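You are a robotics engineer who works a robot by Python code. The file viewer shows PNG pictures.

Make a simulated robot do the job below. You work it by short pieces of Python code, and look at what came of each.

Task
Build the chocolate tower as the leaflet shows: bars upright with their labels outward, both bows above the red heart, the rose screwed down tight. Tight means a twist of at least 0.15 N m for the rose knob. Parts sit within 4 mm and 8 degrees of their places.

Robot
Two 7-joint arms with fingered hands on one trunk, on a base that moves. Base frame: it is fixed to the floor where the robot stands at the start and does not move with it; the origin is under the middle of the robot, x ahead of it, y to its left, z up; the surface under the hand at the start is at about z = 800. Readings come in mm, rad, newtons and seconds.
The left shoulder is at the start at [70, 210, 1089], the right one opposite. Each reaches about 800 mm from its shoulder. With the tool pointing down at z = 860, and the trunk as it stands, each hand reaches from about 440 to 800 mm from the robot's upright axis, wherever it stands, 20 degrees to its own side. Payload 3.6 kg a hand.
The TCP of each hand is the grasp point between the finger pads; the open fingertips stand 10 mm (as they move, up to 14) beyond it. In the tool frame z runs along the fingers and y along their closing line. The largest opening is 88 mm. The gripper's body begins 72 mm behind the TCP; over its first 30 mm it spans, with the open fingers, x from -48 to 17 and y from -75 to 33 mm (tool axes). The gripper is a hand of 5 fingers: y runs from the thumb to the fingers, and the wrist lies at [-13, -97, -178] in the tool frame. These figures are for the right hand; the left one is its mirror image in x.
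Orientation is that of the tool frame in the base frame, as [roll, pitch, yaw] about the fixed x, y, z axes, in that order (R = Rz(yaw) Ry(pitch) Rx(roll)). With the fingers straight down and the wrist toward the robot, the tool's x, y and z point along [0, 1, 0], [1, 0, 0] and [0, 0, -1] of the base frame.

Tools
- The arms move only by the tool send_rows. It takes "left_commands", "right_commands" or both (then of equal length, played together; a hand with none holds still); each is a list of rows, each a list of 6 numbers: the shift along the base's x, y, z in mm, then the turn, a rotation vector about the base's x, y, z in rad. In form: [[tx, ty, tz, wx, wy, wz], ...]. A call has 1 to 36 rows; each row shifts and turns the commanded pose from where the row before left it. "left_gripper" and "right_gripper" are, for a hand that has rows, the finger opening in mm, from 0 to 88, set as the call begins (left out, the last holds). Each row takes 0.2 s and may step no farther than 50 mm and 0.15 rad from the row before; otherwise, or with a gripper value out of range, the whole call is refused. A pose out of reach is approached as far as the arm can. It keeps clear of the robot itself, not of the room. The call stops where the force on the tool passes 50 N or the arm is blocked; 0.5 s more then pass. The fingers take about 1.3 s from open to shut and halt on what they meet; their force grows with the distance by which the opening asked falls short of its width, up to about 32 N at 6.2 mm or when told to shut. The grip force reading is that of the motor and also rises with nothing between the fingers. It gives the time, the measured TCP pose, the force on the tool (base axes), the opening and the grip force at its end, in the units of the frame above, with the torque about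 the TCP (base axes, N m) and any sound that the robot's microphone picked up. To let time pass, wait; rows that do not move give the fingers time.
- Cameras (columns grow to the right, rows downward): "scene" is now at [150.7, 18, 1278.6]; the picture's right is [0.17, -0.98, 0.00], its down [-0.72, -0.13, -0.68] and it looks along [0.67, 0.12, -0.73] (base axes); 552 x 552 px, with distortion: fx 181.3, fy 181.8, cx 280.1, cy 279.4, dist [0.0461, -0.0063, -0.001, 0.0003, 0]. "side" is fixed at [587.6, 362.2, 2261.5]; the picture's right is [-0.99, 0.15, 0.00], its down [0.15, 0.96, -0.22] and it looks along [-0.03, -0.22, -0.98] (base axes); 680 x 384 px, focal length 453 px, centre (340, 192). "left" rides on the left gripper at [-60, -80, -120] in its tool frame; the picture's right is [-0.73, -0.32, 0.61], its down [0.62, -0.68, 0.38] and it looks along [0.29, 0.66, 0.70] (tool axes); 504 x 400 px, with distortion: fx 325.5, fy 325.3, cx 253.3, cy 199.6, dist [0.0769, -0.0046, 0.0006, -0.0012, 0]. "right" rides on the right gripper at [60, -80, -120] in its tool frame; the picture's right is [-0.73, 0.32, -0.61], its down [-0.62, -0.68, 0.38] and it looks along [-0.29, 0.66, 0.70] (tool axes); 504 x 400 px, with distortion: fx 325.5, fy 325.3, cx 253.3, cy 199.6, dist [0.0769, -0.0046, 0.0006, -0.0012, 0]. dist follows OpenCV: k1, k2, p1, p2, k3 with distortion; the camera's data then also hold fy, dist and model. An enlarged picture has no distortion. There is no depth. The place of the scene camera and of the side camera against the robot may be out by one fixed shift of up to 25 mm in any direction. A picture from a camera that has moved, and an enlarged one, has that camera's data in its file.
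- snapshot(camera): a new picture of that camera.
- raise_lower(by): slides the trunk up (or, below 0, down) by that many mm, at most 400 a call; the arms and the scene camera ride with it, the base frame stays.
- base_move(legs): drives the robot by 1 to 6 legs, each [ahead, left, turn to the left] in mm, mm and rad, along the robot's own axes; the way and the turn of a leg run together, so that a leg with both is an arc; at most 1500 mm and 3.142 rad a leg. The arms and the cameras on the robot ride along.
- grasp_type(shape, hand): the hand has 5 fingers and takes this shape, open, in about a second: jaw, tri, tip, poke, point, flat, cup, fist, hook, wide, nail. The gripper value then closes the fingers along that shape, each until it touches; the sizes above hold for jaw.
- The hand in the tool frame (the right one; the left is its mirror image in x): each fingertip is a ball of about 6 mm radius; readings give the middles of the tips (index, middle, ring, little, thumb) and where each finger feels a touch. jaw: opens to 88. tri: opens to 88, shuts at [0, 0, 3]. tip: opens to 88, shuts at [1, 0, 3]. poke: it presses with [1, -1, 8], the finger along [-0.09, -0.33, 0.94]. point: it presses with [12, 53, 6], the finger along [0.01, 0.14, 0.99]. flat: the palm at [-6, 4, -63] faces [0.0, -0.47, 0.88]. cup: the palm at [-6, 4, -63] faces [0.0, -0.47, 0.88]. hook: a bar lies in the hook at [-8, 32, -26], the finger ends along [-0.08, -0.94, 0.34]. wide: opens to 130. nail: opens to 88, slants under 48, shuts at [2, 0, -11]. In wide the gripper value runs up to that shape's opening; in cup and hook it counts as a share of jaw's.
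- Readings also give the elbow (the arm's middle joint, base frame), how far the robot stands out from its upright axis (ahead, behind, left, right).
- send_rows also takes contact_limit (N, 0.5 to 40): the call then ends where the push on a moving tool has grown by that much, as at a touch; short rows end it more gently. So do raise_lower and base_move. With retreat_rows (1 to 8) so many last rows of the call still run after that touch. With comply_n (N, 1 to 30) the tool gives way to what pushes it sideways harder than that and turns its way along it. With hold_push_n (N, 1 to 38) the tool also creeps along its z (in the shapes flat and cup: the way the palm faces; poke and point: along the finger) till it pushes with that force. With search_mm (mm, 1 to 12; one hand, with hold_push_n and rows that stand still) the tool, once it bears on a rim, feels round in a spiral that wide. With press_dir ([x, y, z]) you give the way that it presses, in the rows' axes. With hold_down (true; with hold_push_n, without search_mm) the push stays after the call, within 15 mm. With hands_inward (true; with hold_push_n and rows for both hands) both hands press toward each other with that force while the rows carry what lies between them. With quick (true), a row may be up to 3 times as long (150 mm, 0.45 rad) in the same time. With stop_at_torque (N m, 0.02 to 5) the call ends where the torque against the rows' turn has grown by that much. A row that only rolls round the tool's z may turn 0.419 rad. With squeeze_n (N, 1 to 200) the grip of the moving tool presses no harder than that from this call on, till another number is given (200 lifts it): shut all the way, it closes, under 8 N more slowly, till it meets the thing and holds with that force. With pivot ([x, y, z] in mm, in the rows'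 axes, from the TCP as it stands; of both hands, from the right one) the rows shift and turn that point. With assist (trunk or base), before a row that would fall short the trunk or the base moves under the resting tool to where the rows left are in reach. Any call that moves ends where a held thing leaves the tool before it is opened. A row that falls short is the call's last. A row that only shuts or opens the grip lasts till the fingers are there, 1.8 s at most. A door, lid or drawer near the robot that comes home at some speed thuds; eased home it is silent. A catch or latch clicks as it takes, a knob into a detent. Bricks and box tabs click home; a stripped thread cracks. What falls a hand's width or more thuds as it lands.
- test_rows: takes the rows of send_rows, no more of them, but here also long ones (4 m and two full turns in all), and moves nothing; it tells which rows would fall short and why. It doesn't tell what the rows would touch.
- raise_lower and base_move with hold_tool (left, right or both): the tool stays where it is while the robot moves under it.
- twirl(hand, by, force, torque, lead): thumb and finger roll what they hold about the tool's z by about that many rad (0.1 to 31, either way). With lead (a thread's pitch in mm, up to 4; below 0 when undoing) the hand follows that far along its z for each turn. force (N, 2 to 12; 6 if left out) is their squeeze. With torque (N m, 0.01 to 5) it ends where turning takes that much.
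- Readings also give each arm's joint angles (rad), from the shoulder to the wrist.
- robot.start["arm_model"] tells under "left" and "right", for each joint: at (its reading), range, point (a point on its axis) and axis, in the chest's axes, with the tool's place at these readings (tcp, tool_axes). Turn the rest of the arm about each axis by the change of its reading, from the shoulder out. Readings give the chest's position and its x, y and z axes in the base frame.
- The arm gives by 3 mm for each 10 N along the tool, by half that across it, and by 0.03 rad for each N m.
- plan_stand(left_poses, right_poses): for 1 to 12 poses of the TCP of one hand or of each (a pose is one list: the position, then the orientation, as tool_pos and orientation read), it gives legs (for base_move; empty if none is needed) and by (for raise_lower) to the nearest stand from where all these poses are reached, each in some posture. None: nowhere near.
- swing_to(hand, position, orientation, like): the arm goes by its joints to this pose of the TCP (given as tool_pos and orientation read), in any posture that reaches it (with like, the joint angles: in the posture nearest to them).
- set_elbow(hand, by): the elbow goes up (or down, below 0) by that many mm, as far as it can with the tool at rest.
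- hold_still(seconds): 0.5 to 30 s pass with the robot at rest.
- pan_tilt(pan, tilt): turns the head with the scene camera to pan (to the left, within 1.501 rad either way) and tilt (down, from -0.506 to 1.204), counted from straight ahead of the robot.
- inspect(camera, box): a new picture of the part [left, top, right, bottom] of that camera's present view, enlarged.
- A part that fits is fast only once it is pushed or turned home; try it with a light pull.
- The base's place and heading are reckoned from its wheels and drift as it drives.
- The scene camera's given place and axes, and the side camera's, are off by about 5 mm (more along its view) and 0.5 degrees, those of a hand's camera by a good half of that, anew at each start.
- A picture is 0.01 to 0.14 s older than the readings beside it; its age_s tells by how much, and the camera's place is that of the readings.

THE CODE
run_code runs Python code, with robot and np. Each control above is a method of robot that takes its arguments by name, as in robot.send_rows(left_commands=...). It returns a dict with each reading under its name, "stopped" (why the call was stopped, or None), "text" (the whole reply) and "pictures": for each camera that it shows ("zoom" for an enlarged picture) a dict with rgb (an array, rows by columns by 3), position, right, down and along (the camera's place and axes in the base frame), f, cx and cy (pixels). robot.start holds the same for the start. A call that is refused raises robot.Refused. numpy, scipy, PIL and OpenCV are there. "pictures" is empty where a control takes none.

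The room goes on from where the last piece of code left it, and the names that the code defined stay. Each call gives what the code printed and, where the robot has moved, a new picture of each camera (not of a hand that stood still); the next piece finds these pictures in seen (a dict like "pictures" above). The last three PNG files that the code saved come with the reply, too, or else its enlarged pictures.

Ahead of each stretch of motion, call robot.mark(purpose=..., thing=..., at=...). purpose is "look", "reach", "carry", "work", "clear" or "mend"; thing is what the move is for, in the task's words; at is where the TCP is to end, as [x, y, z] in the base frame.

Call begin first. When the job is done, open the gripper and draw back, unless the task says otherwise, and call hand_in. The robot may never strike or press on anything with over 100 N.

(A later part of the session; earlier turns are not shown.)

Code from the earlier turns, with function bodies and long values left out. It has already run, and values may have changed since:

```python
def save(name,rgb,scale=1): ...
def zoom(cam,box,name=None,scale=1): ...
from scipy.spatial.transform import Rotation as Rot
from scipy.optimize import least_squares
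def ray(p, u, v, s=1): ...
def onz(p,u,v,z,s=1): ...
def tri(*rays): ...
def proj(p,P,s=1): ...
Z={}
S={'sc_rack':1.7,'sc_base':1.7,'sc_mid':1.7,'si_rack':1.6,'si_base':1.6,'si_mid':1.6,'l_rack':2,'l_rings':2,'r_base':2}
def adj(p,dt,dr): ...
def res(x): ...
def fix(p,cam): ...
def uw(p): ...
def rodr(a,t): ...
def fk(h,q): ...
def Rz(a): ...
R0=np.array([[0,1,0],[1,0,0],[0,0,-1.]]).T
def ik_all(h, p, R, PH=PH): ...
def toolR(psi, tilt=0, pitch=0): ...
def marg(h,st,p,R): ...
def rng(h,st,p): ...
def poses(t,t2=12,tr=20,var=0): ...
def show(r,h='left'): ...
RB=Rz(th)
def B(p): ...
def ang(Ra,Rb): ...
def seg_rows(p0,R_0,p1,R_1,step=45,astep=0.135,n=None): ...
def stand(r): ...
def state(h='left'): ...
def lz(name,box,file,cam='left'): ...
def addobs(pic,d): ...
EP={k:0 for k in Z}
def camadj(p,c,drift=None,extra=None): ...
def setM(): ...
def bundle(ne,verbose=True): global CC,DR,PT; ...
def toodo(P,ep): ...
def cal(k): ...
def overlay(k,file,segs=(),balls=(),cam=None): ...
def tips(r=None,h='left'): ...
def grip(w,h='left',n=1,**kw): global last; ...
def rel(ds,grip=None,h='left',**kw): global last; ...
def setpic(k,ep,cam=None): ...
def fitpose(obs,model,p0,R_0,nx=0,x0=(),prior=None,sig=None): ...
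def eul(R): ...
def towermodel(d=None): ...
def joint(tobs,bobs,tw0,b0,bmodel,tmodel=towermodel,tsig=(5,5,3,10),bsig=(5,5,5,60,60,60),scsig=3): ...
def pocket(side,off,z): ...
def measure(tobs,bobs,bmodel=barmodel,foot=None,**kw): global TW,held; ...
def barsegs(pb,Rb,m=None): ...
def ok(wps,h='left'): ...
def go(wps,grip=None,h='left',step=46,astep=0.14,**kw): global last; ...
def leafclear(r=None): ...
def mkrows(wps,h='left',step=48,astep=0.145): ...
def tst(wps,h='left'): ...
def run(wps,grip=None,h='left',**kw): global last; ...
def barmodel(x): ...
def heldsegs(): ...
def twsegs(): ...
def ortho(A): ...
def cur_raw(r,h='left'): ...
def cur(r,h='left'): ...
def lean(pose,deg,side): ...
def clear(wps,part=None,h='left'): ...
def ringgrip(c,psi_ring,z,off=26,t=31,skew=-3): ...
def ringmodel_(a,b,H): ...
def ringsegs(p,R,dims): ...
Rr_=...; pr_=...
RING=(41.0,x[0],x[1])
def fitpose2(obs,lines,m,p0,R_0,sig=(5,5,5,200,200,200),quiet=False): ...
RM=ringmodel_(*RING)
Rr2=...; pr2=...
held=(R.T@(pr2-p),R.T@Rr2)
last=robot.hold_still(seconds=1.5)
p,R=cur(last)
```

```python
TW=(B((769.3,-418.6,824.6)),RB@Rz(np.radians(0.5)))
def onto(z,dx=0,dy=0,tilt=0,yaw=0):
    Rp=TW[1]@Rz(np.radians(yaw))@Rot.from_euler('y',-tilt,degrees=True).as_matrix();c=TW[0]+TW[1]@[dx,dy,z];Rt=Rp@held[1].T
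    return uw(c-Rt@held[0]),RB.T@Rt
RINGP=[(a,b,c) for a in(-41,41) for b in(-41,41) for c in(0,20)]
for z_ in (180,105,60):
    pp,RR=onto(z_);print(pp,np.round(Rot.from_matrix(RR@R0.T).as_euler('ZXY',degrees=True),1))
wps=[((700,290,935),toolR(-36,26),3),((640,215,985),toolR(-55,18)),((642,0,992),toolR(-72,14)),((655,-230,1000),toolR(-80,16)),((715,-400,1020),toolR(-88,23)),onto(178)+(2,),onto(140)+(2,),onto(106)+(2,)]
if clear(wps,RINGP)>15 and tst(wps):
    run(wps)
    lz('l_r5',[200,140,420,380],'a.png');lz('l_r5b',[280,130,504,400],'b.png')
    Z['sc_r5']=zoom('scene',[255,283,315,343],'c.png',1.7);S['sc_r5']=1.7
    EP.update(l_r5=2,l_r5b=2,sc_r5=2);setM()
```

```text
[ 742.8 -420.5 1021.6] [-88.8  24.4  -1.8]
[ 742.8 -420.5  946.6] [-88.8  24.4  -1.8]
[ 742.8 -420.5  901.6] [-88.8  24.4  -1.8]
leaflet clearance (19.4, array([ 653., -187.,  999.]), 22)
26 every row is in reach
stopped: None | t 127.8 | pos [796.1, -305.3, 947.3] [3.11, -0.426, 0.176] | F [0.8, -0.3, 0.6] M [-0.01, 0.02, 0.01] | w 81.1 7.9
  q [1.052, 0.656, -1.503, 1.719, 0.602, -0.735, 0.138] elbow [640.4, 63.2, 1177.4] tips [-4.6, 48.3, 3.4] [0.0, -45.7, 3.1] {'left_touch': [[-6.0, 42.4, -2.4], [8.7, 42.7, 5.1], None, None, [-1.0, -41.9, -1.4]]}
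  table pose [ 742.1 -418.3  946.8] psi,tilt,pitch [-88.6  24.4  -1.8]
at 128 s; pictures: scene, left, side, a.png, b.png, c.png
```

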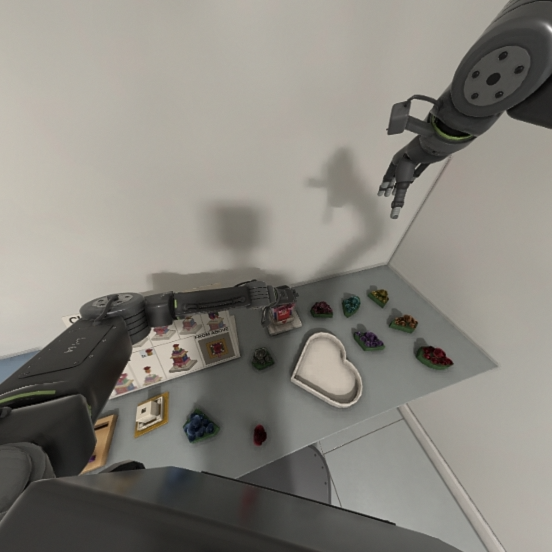

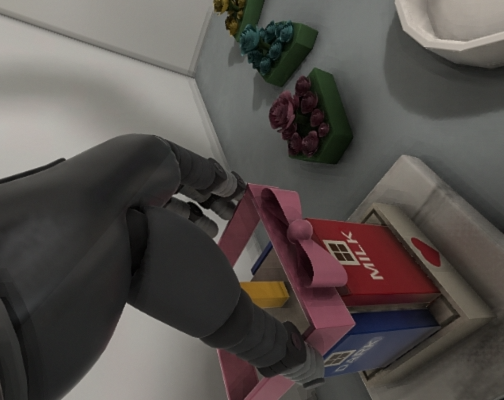

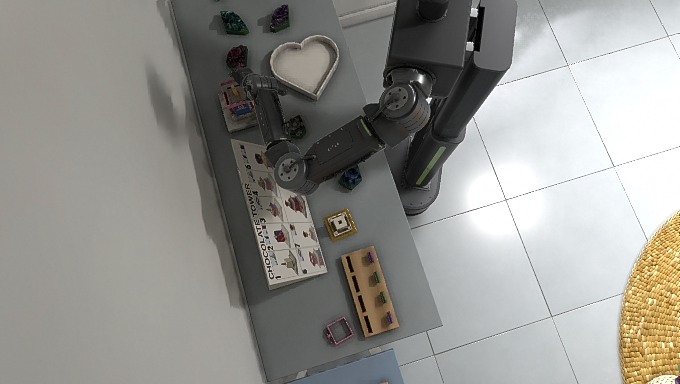

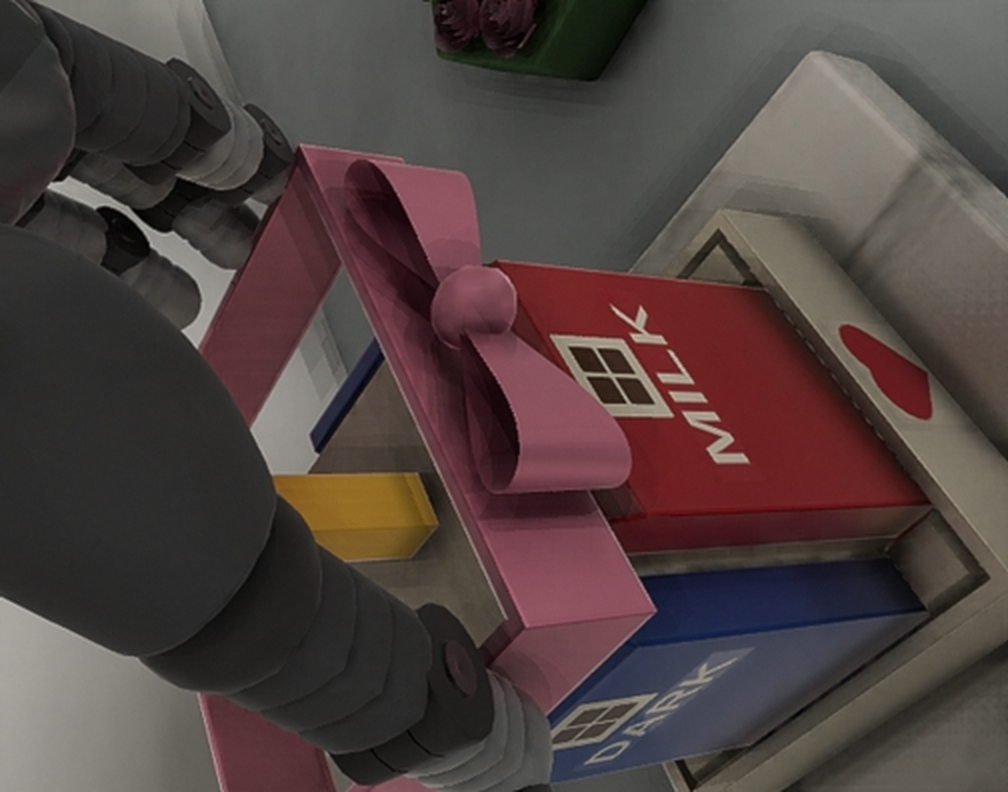

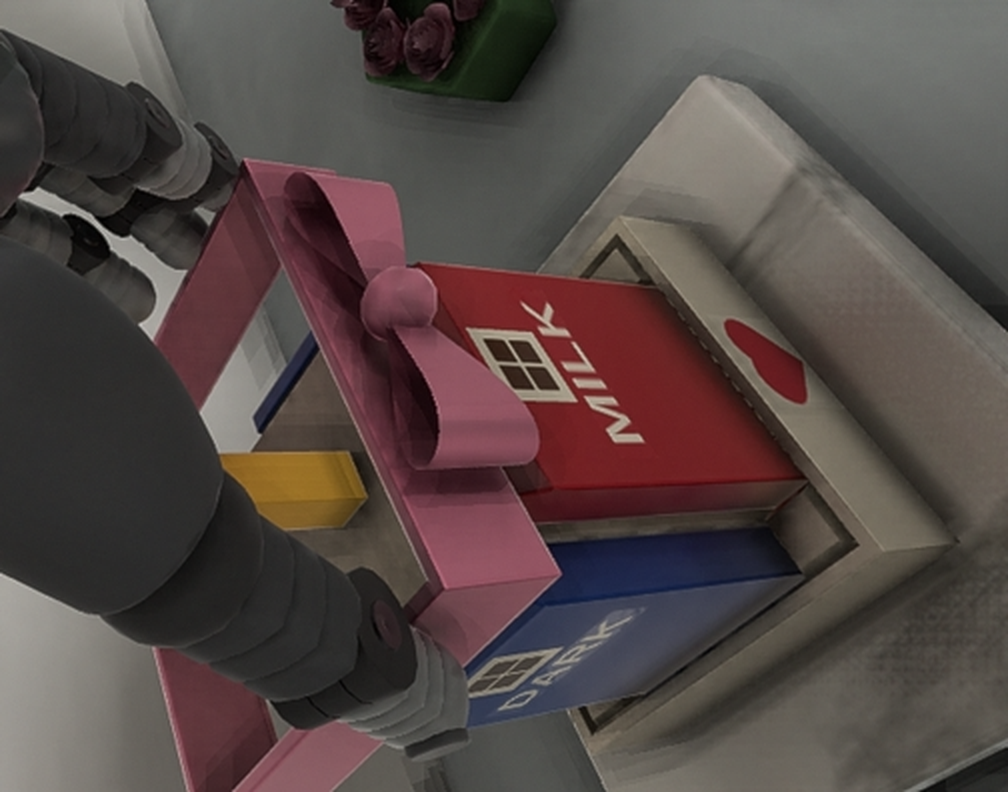

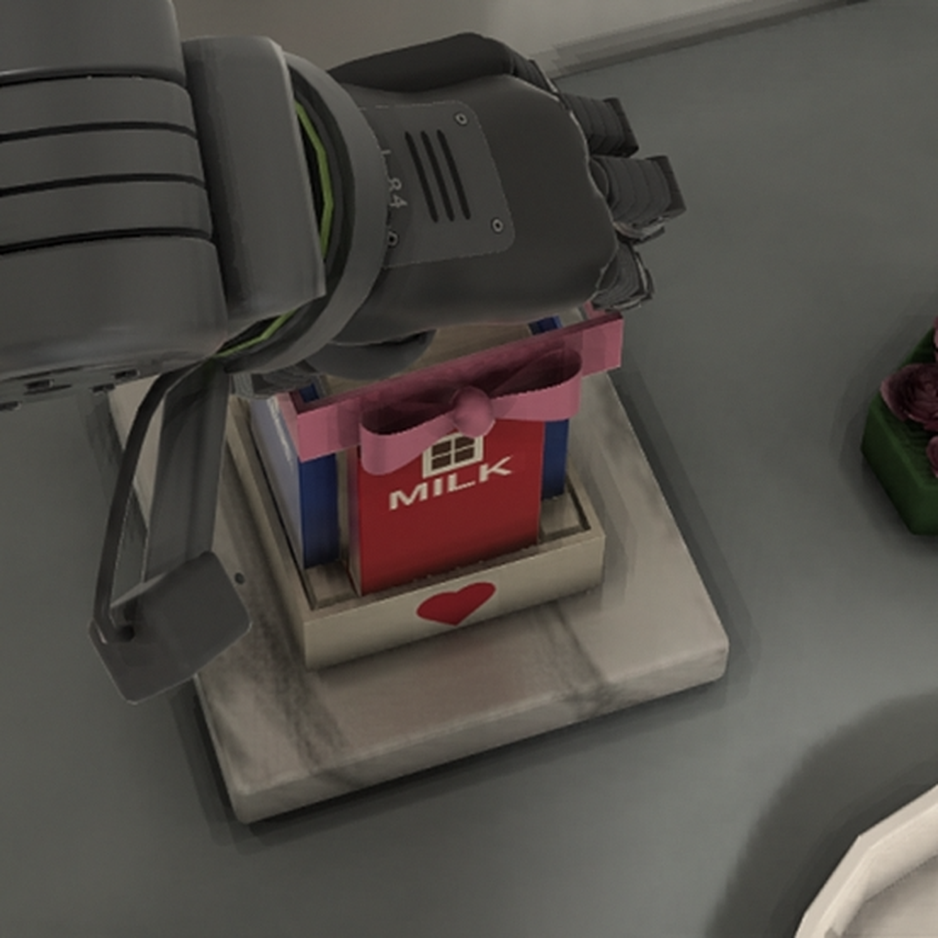

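```python
tobs={'l_r5b':dict(tray_FR=(621,216),tray_FL=(883,551),trayb_FL=(956,541),tray_BL=(590,748)),'l_r5':dict(tray_FR=(721,210),core_BR=(309,470)),
      'sc_r5':dict(tray_FL=(305,615),tray_FR=(603,534),trayb_FL=(310,669),trayb_FR=(601,588))}
bobs={'l_r5':dict(oFR=(300,145),oFL=(524,629),obFL=(656,611),obFR=(403,158)),'l_r5b':dict(oFR=(246,159),oFL=(443,588),obFL=(561,573)),
      'sc_r5':dict(oFL=(299,416),oFR=(622,315),obFL=(302,459),obFR=(620,367))}
measure(tobs,bobs,bmodel=lambda x:RM,foot=[0,0,0],tsig=(3,3,2,6),bsig=(3,3,3,60,60,60))
p,R=cur(last);pr2,Rr2=p+R@held[0],R@held[1]
pr3,Rr3=fitpose2({k:v for k,v in bobs.items() if k[0]=='l'},{'l_r5b':[('oBL','oBR',(153,650)),('oBL','oBR',(186,790)),('obFL','obBL',(330,790)),('oFL','oBL',(238,790))],'l_r5':[('oFR','oBR',(200,347))]},RM,pr2,Rr2,sig=(1,1,1,100,100,100))
print(TW[1].T@(pr3-TW[0]),eul(Rr3))
overlay('l_r5b','a.png',segs=ringsegs(pr3,Rr3,RING)+twsegs())
```

```text
l_r5b {'tray_FR': [-0.3, -0.1], 'tray_FL': [-0.4, -0.1], 'trayb_FL': [0.2, 0.2], 'tray_BL': [-0.1, 0.3]}
  l_r5 {'tray_FR': [0.2, -0.3], 'core_BR': [0.2, 0.1]}
  sc_r5 {'tray_FL': [0.2, 1.3], 'tray_FR': [0.5, 0.2], 'trayb_FL': [-0.5, -0.2], 'trayb_FR': [-0.3, -1.0]}
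  l_r5 {'oFR': [-0.1, -0.1], 'oFL': [0.0, -0.2], 'obFL': [0.0, -0.0], 'obFR': [0.1, 0.1]}
  l_r5b {'oFR': [-0.4, -0.1], 'oFL': [0.1, 0.1], 'obFL': [0.0, 0.1]}
  sc_r5 {'oFL': [0.1, -0.9], 'oFR': [0.0, 0.7], 'obFL': [0.1, 0.2], 'obFR': [-0.3, -0.2]}
tower [ 770.1 -418.3  823.5] [0.2, 0.0, 0.0] | part [ 768.  -417.4  927.3] [1.46, 0.96, -0.38] | scene shift [ 0.7  1.9 -0.5]
foot in tool [15.6 -1.1 28.4] foot in tower [ -2.1   0.9 103.8] top in tower [ -2.1   0.9 103.8]
fit rms 0.85 max 3.56
[ -1.8   0.7 103.9] [1.31, 0.56, -0.27]
at 128 s; pictures: a.png
```

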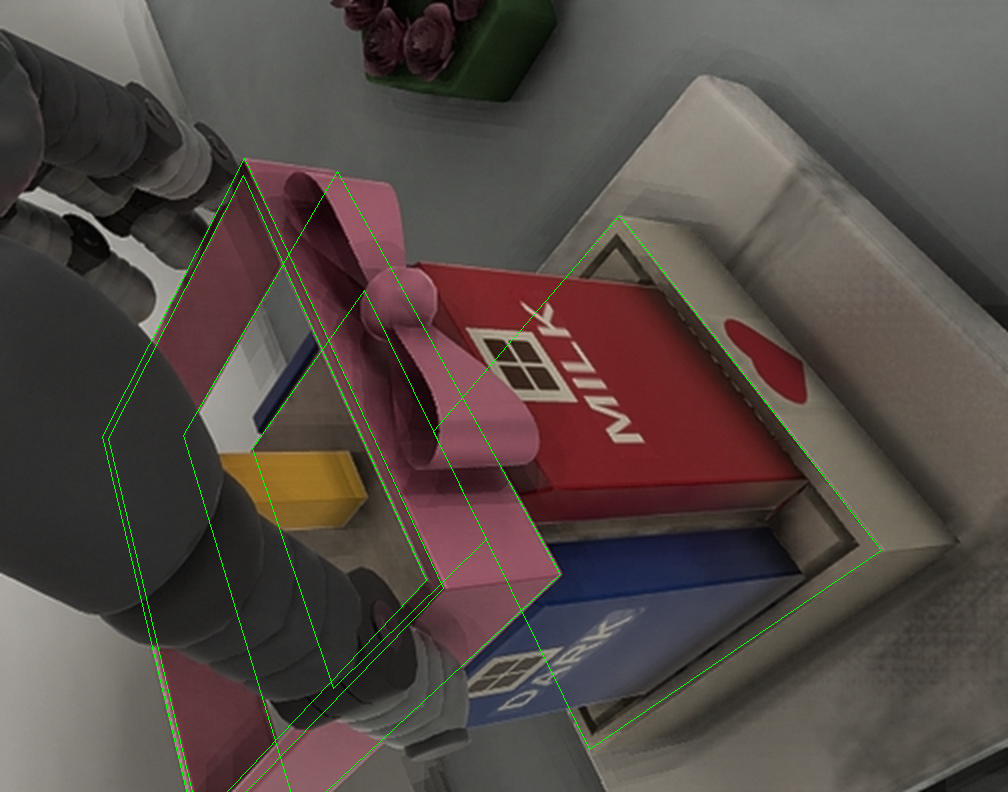

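```python
held=(R.T@(pr3-p),R.T@Rr3)
Z['sc_tw17']['_M']=Rz(-0.322);q=cal('sc_tw17')
c1=onz(q,281,239,TW[0][2]+95.7,1.7);c2=onz(q,477,191,TW[0][2]+95.7,1.7);b1=onz(q,274,209,TW[0][2]+92,1.7);b2=onz(q,449,165,TW[0][2]+92,1.7)
print('back bar ridge behind the core face',uw(b1-c1),uw(b2-c2))
run([onto(97,0.6)+(2,),onto(85,0.6,tilt=0.5)+(3,),onto(66,0.5,tilt=2)+(4,),onto(48,0.3,tilt=3)+(5,)],contact_limit=2.5)
p,R=cur(last);print('ring in tower',TW[1].T@(p+R@held[0]-TW[0]))
lz('l_r6',[200,100,504,400],'a.png')
Z['sc_r6']=zoom('scene',[255,283,315,343],'c.png',1.7)
```

```text
back bar ridge behind the core face [12.9 -1.6 -3.7] [13.4  3.3 -3.7]
stopped: stopped in row 14 (left hand): the held thing left the tool; the commanded pose is now the measured one | t 131.7 | pos [795.5, -305.3, 889.5] [3.12, -0.487, 0.147] | F [-0.1, 0.1, 0.8] M [0.05, 0.04, -0.05] | w 79.0 7.7
  q [0.941, 0.599, -1.52, 1.592, 0.41, -0.637, 0.173] elbow [632.0, 53.5, 1149.5] tips [-4.6, 36.8, 5.9] [1.0, -41.0, 4.3] {'left_touch': [[-1.3, 37.1, 8.3], [8.8, 38.3, 3.1], [23.7, 38.3, -0.1], None, [0.0, -37.2, 1.5]]}
  table pose [ 743.1 -418.4  890.8] psi,tilt,pitch [-89.9  27.9  -1.3]
ring in tower [ 0.3  0.1 49.6]
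at 133 s; pictures: scene, left, side, a.png, c.png
```

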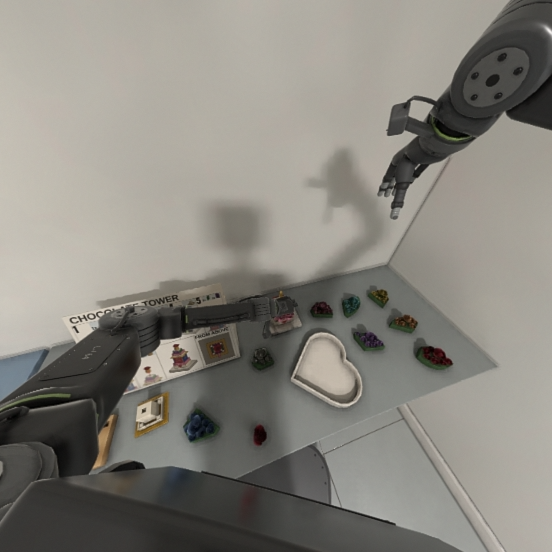

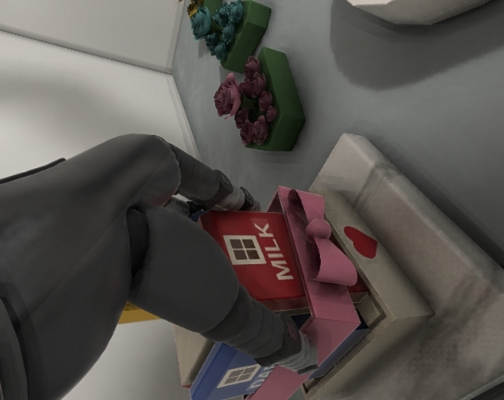

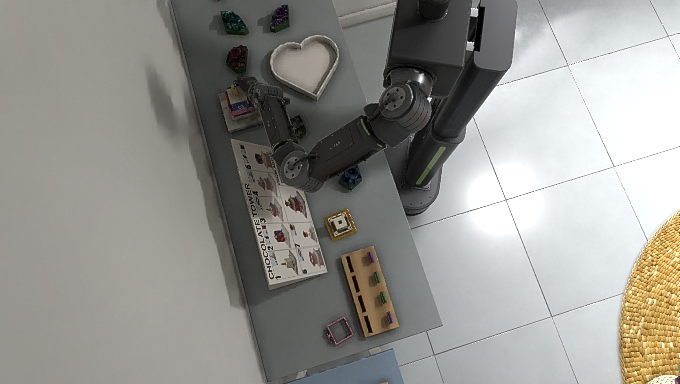

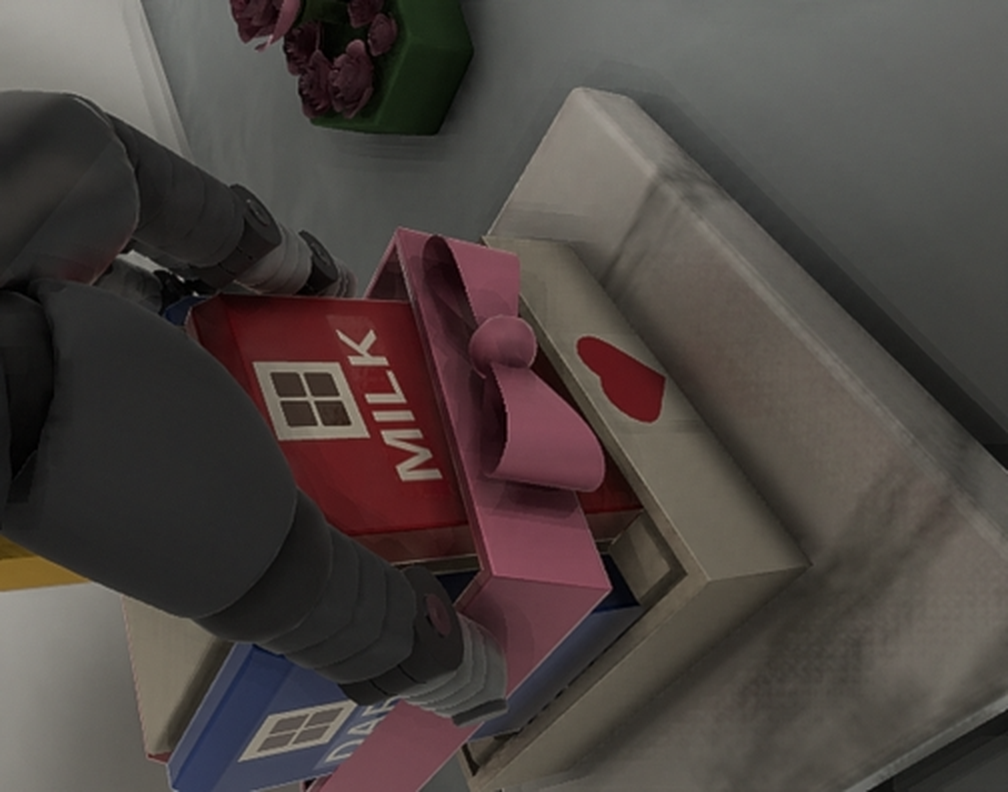

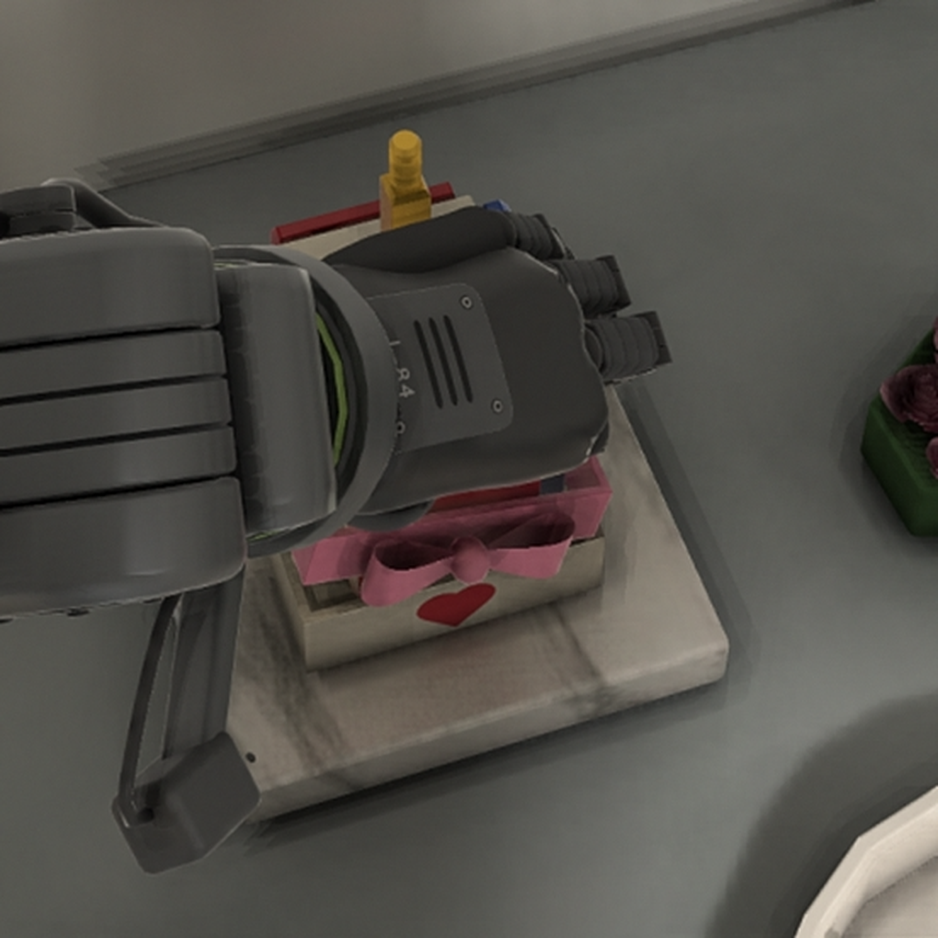

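```python
robot.mark(purpose='clear',thing='big bow ring',at=B((715,-410,960)).tolist())
grip(98)
lz('l_r7',[200,100,504,400],'a.png')
Z['sc_r7']=zoom('scene',[255,283,315,343],'c.png',1.7)
```

```text
stopped: None | t 134.8 | pos [795.5, -305.6, 889.7] [3.117, -0.489, 0.151] | F [-0.9, 0.0, 1.0] M [-0.01, 0.04, 0.02] | w 95.1 0.0
  q [0.939, 0.599, -1.518, 1.592, 0.408, -0.637, 0.175] elbow [632.0, 53.5, 1149.5] tips [-4.7, 51.5, 1.3] [0.4, -54.9, -0.6] {}
  table pose [ 743.2 -418.6  891. ] psi,tilt,pitch [-89.8  28.   -1.5]
at 135 s; pictures: scene, left, side, a.png, c.png
```

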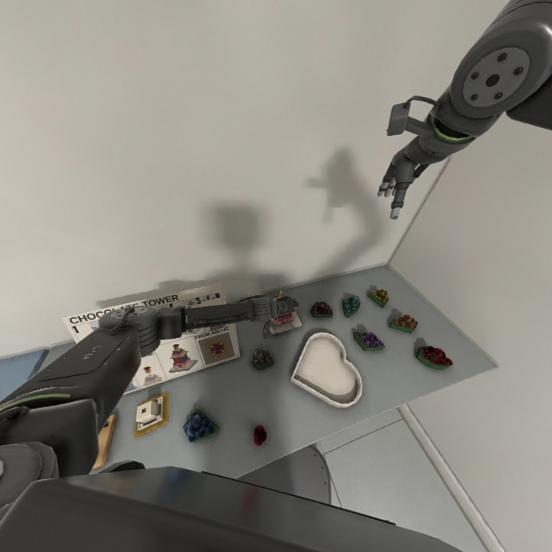

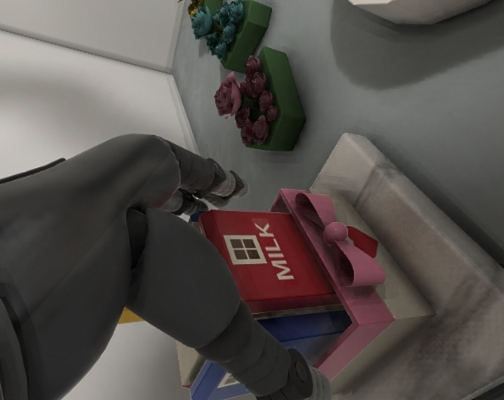

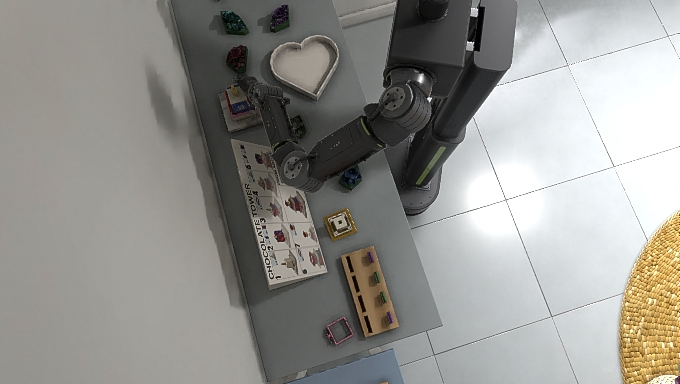

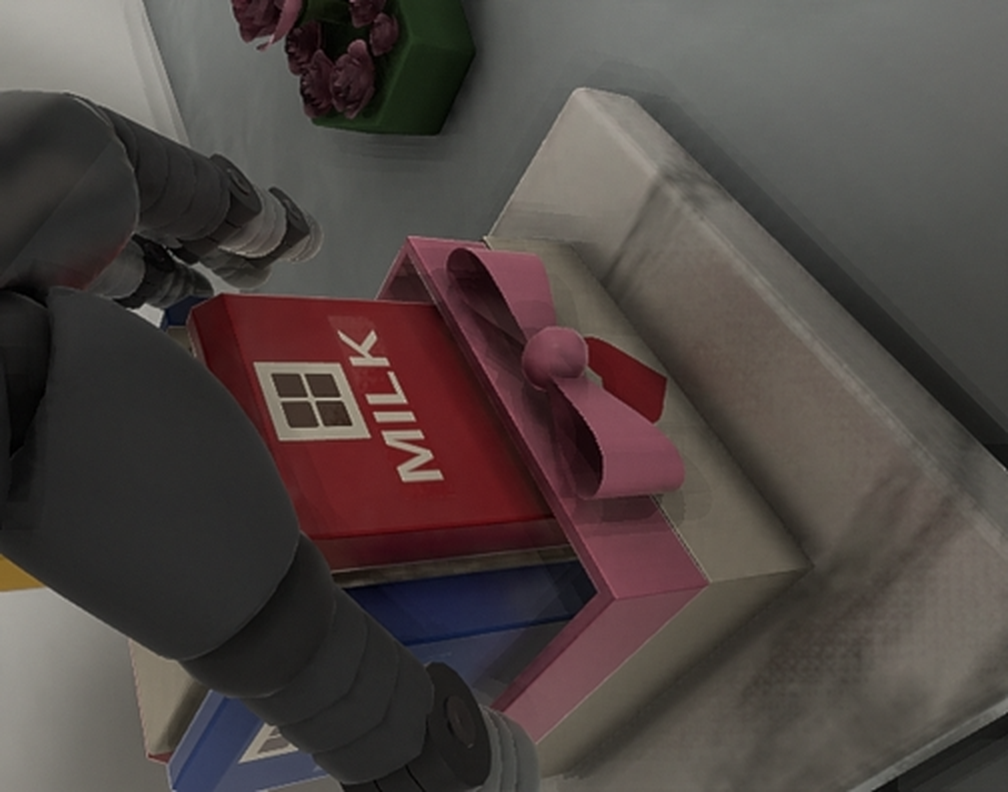

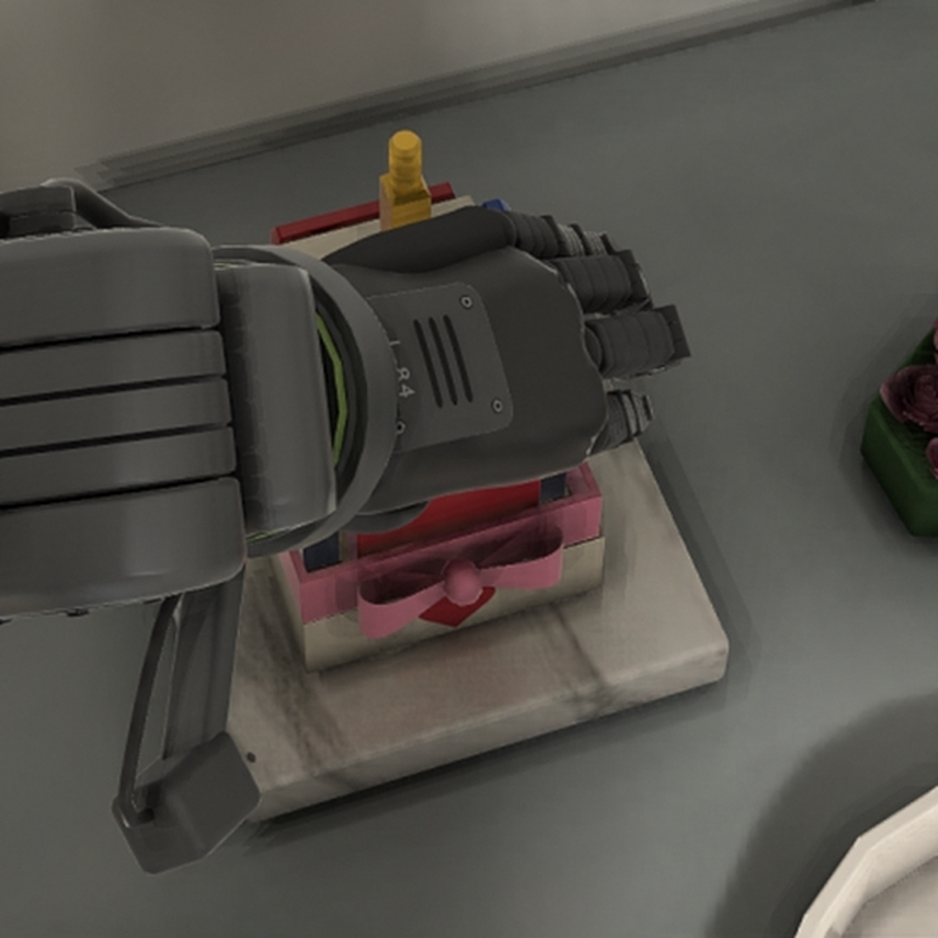

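```python
wps=[((735,-419,925),None,2),((700,-412,970),toolR(-88,22)),((660,-290,980),toolR(-84,12)),((645,-100,970),toolR(-84,4)),((600,30,935),toolR(-84.6,0)),((571,64,905),toolR(-84.6,0),2),((571,64,888),toolR(-84.6,0),1)]
if clear(wps)>20 and tst(wps):
    robot.mark(purpose='reach',thing='upper tier',at=B((571,64,846)).tolist())
    run(wps)
    if last['stopped'] is None:
        last=robot.grasp_type(shape='tri',hand='left');show(last);print(last['left_fingertips']);state()
        lz('l_t3',[230,150,460,400],'a.png');EP['l_t3']=2;setM()
        Z['sc_tw18']=zoom('scene',[255,283,315,343],'c.png',1.7);S['sc_tw18']=1.7
```

```text
leaflet clearance (60.2, array([ 651., -173.,  974.]), 5)
17 every row is in reach
stopped: None | t 139.4 | pos [555.6, 147.5, 885.7] [-3.14, 0.0, 0.244] | F [-0.3, -0.4, -0.2] M [0.01, 0.02, -0.04] | w 95.1 0.1
  q [1.251, 1.915, -2.281, 1.911, 2.55, -0.494, -2.035] elbow [392.0, 285.2, 1310.7] tips [-4.7, 51.5, 1.3] [0.4, -54.9, -0.6] {}
  table pose [570.2  64.  886.6] psi,tilt,pitch [-84.5  -0.2   0. ]
stopped: None | t 140.3 | pos [555.5, 147.3, 885.7] [-3.14, 0.0, 0.244] | F [0.0, 0.8, -0.3] M [-0.03, 0.02, -0.01] | w 86.2 0.1
  q [1.251, 1.915, -2.283, 1.911, 2.55, -0.494, -2.035] elbow [392.0, 285.2, 1310.7] tips [-6.9, 49.4, 0.8] [-0.5, -51.2, 0.7] {}
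[[-6.9, 49.4, 0.8], [6.4, 49.6, 3.3], [21.6, -5.7, -43.9], [31.3, -6.7, -45.4], [-0.5, -51.2, 0.7]]
  table pose [570.   63.8 886.5] psi,tilt,pitch [-84.5  -0.2  -0. ]
at 140 s; pictures: scene, left, side, a.png, c.png
```

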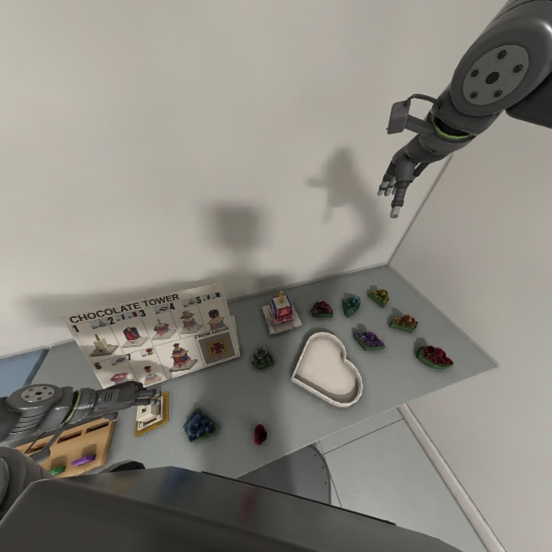

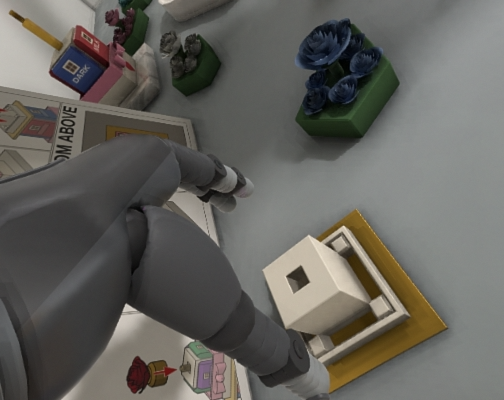

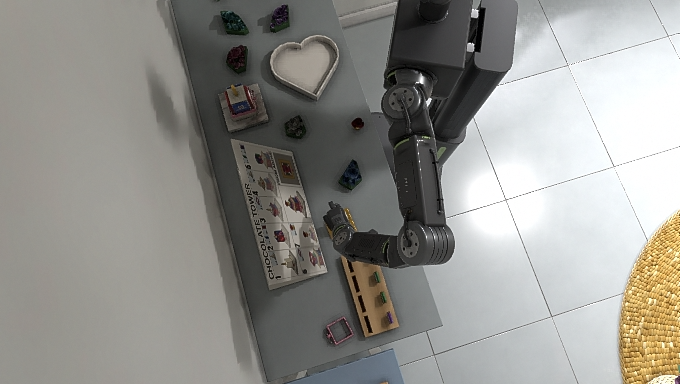

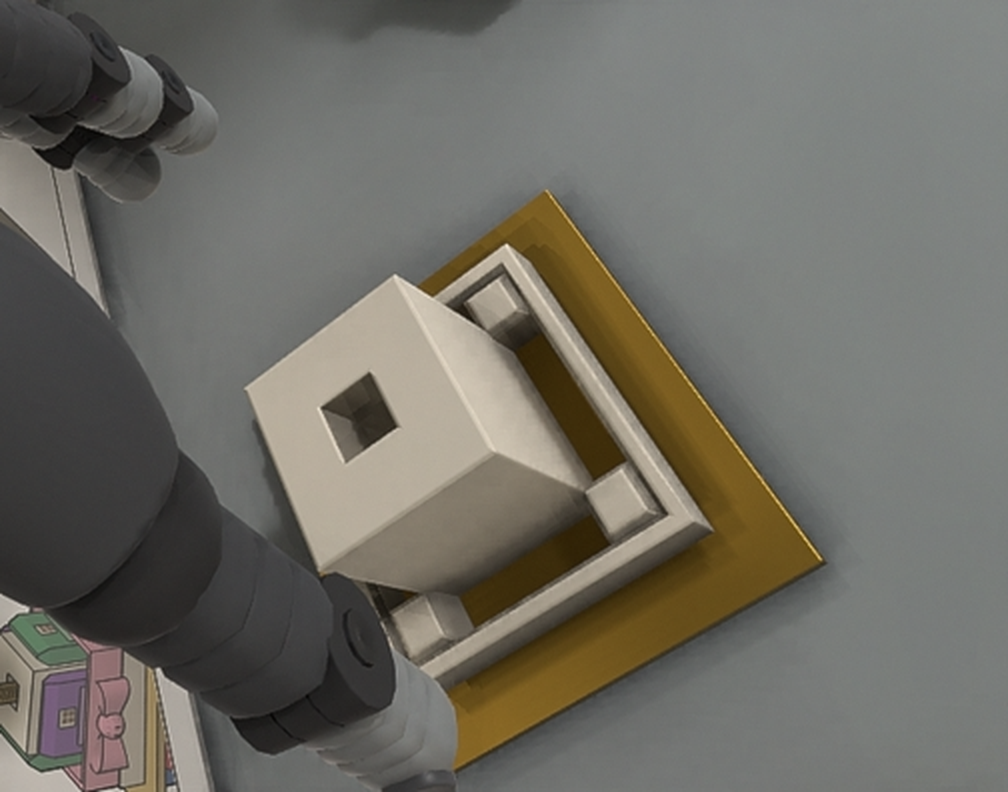

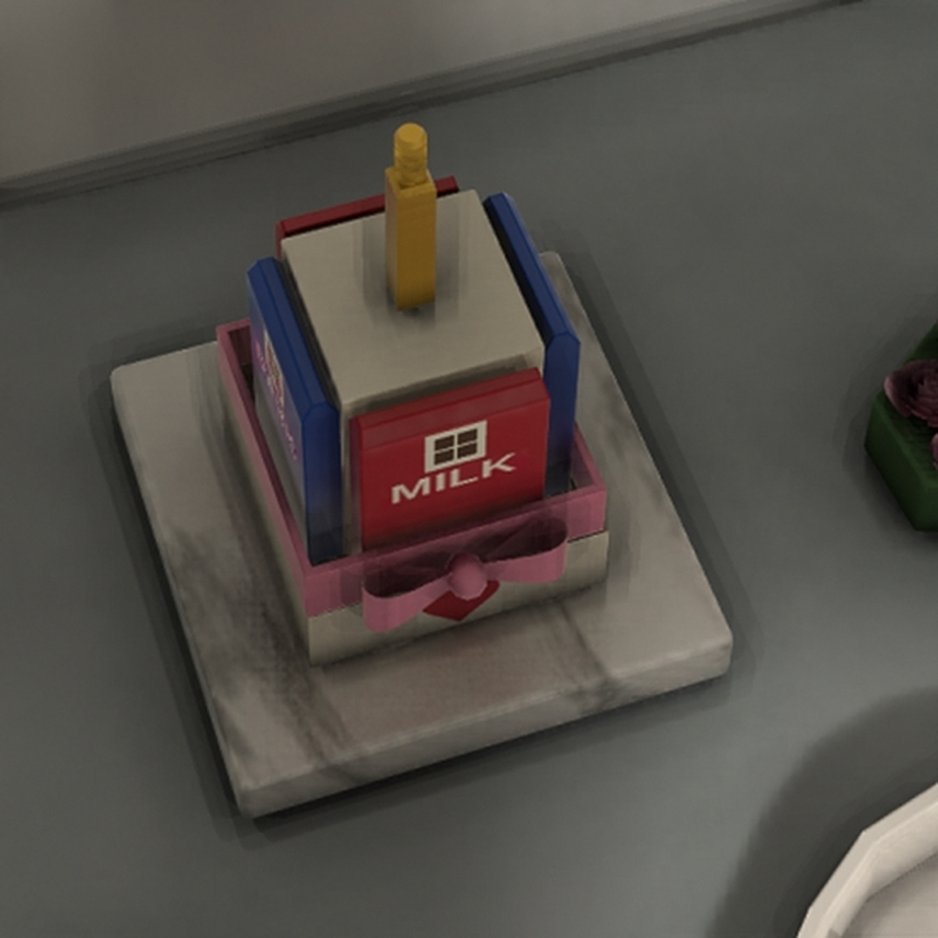

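```python
def tiermodel_(g=42.7,t=30.9,ht=12.4,c=17.75,hc=48.9,hh=5.55):
    m={}
    for n,(s,u) in dict(FL=(-1,1),FR=(-1,-1),BL=(1,1),BR=(1,-1)).items():
        m['g'+n]=(s*g,u*g,0);m['t'+n]=(s*t,u*t,ht);m['tb'+n]=(s*t,u*t,0);m['c'+n]=(s*c,u*c,hc);m['h'+n]=(s*hh,u*hh,hc)
    return m
obs={'l_t3':dict(gFR=(547,191),gFL=(824,560),tFR=(506,243),tFL=(693,521),tbFL=(713,531),cFR=(395,274),cFL=(494,450),cBL=(319,571),cBR=(245,388),hFR=(371,371),hFL=(400,427),hBL=(346,463),hBR=(318,407))}
pt2,Rt2,x=fitpose(obs,lambda x:tiermodel_(42.6,*x),B((571,64,805.9)),RB@Rz(np.radians(5.4)),x0=(30.9,12.4,17.75,48.9,5.55),sig=(5,5,3,3,3,50))
print(uw(pt2),eul(Rt2));T2D=(42.6,*x);TM=tiermodel_(*T2D)
c2=uw(pt2);ps=eul(Rt2)[0]-90;zt=c2[2]+T2D[4]
run([((c2[0],c2[1],zt+14),toolR(ps),2),((c2[0],c2[1],zt-11),toolR(ps),4)],grip=50,contact_limit=3)
print([np.round(Rt2.T@(t-pt2),1) for t in tips()])
if last['stopped'] is None:
    grip(0,squeeze_n=12)
    lz('l_t4',[215,170,460,400],'a.png');EP['l_t4']=2;setM()
```

```text
fit rms 0.35 max 0.75 x [30.78, 12.57, 17.72, 49.12, 5.67]
[570.6  64.9 805.3] [5.36, -0.0, 0.01]
stopped: None | t 142.7 | pos [556.2, 148.2, 844.6] [-3.14, 0.0, 0.244] | F [0.3, -0.5, 0.2] M [0.02, 0.02, 0.0] | w 49.3 0.0
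  q [1.436, 1.777, -2.58, 1.777, 2.836, -0.442, -2.314] elbow [426.3, 282.2, 1289.6] tips [-7.4, 30.9, 3.2] [-0.5, -31.2, 1.6] {}
  table pose [572.1  65.5 844.4] psi,tilt,pitch [-84.5  -0.1  -0. ]
[array([ -5.8, -30.4,  35.9]), array([  8.7, -30.7,  36.6]), array([22.7,  6.8, 85.3]), array([32.1,  7.9, 90. ]), array([ 1. , 31.7, 37.4])]
stopped: None | t 144.5 | pos [556.3, 147.8, 844.7] [-3.14, 0.002, 0.244] | F [0.0, -0.4, -0.2] M [0.0, 0.0, 0.02] | w 30.0 11.8
  q [1.435, 1.777, -2.58, 1.778, 2.834, -0.44, -2.313] elbow [426.3, 282.2, 1289.6] tips [-7.0, 20.0, 2.6] [0.0, -23.8, 2.3] {'left_touch': [[-7.2, 17.0, 3.2], [8.2, 17.2, 3.0], None, None, [0.1, -19.4, 2.1]]}
  table pose [572.2  65.2 844.4] psi,tilt,pitch [-84.5  -0.1  -0. ]
at 145 s; pictures: scene, left, side, a.png
```

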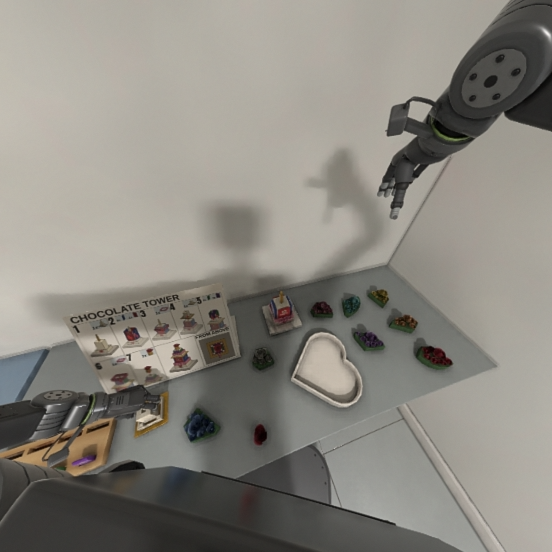

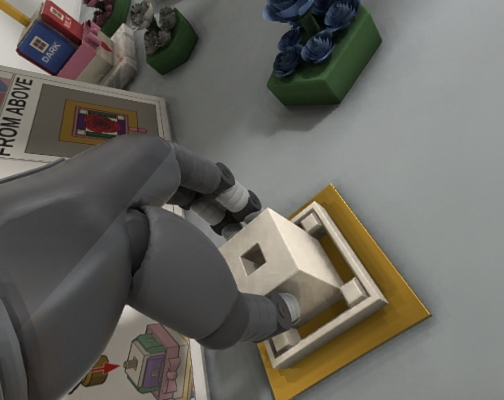

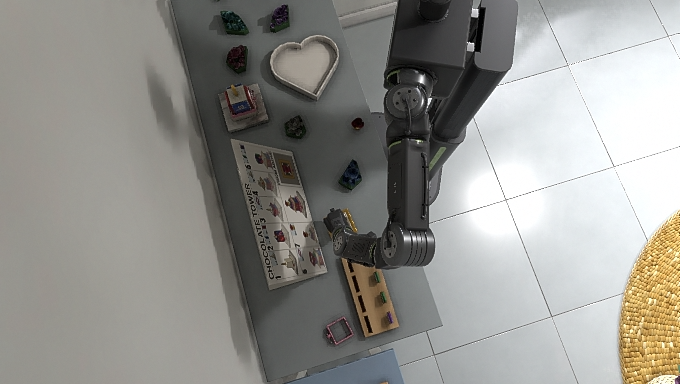

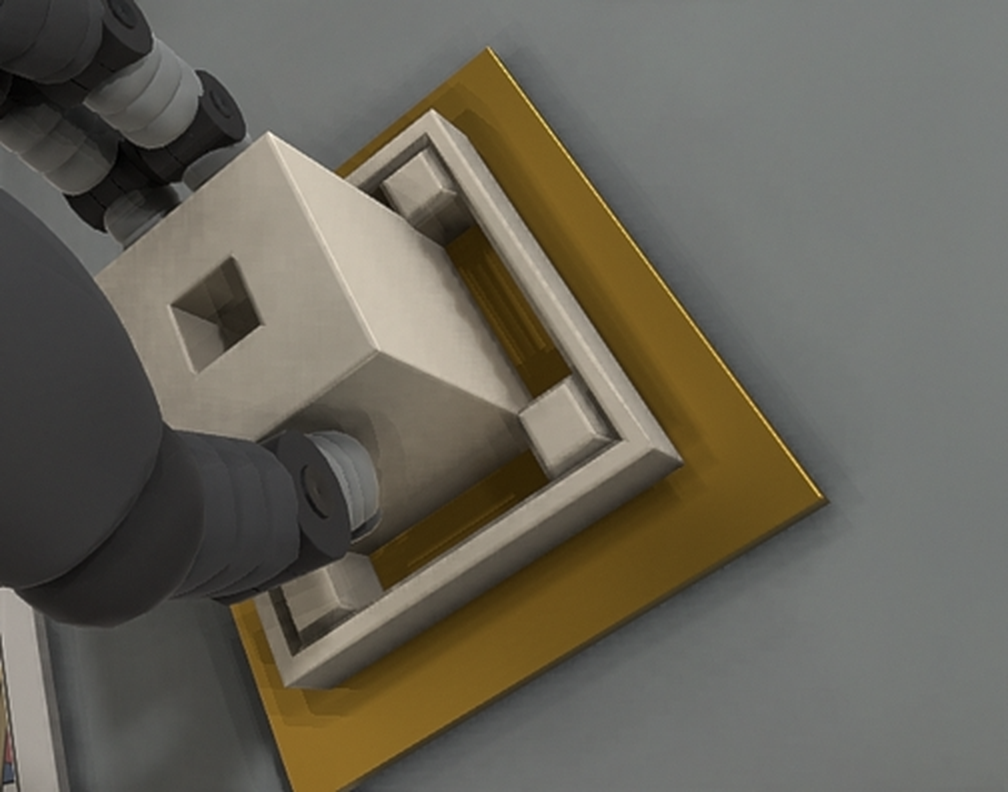

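```python
p,R=cur(last)
pt2,Rt2=fitpose2({'l_t4':dict(gFR=(488,48),gFL=(826,499),tFR=(433,109),tFL=(656,449),tbFL=(682,462),tBL=(284,686),cFR=(270,132),cFL=(377,347),hFR=(233,255),hFL=(263,324),hBL=(196,373),hBR=(168,305))},{},TM,pt2,Rt2,sig=(5,5,3,10,10,50))
held=(R.T@(pt2-p),R.T@Rt2);print(held[0],eul(Rt2))
TW=(B((769.6,-418.5,824.3)),RB@Rz(np.radians(0.5)))
c0=uw(p);PLP=[(a,b,-4) for a in(-43,43) for b in(-43,43)]
wps=[(c0+[0,0,10],None,1),(c0+[0,0,35],None,1),((600,10,950),toolR(-84)),((640,-100,995),toolR(-84,-3)),((665,-270,1030),toolR(-87)),onto(186,-25,12),onto(182)+(1,),onto(171)+(2,)]
if clear(wps,PLP)>20 and tst(wps):
    robot.mark(purpose='carry',thing='upper tier',at=B(onto(99.7)[0]).tolist())
    run(wps)
    lz('l_t5',[215,170,460,400],'a.png');lz('l_t5b',[330,200,504,400],'b.png')
    Z['sc_t5']=zoom('scene',[250,270,320,340],'c.png',1.7);S['sc_t5']=1.7
    EP.update(l_t5=2,l_t5b=2,sc_t5=2);setM()
```

```text
fit rms 0.69 max 1.82
[-0.5 -2.3 39.2] [5.81, -0.23, 0.23]
leaflet clearance (32.6, array([572.,  65., 854.]), 20)
18 every row is in reach
stopped: None | t 149.6 | pos [823.6, -303.1, 1032.7] [3.133, -0.001, 0.147] | F [-0.2, 0.8, -0.3] M [0.01, -0.02, -0.02] | w 28.9 11.5
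  q [1.117, 0.595, -1.164, 1.45, 1.415, -1.042, -0.393] elbow [656.0, 40.1, 1197.3] tips [-7.0, 20.0, 2.6] [0.0, -23.8, 2.3] {'left_touch': [[-6.4, 17.0, 4.1], [7.1, 17.1, 3.4], None, None, [0.0, -19.4, 2.7]]}
  table pose [ 770.8 -420.3 1033.3] psi,tilt,pitch [-90.1   0.   -0.4]
at 150 s; pictures: scene, left, side, a.png, b.png, c.png
```

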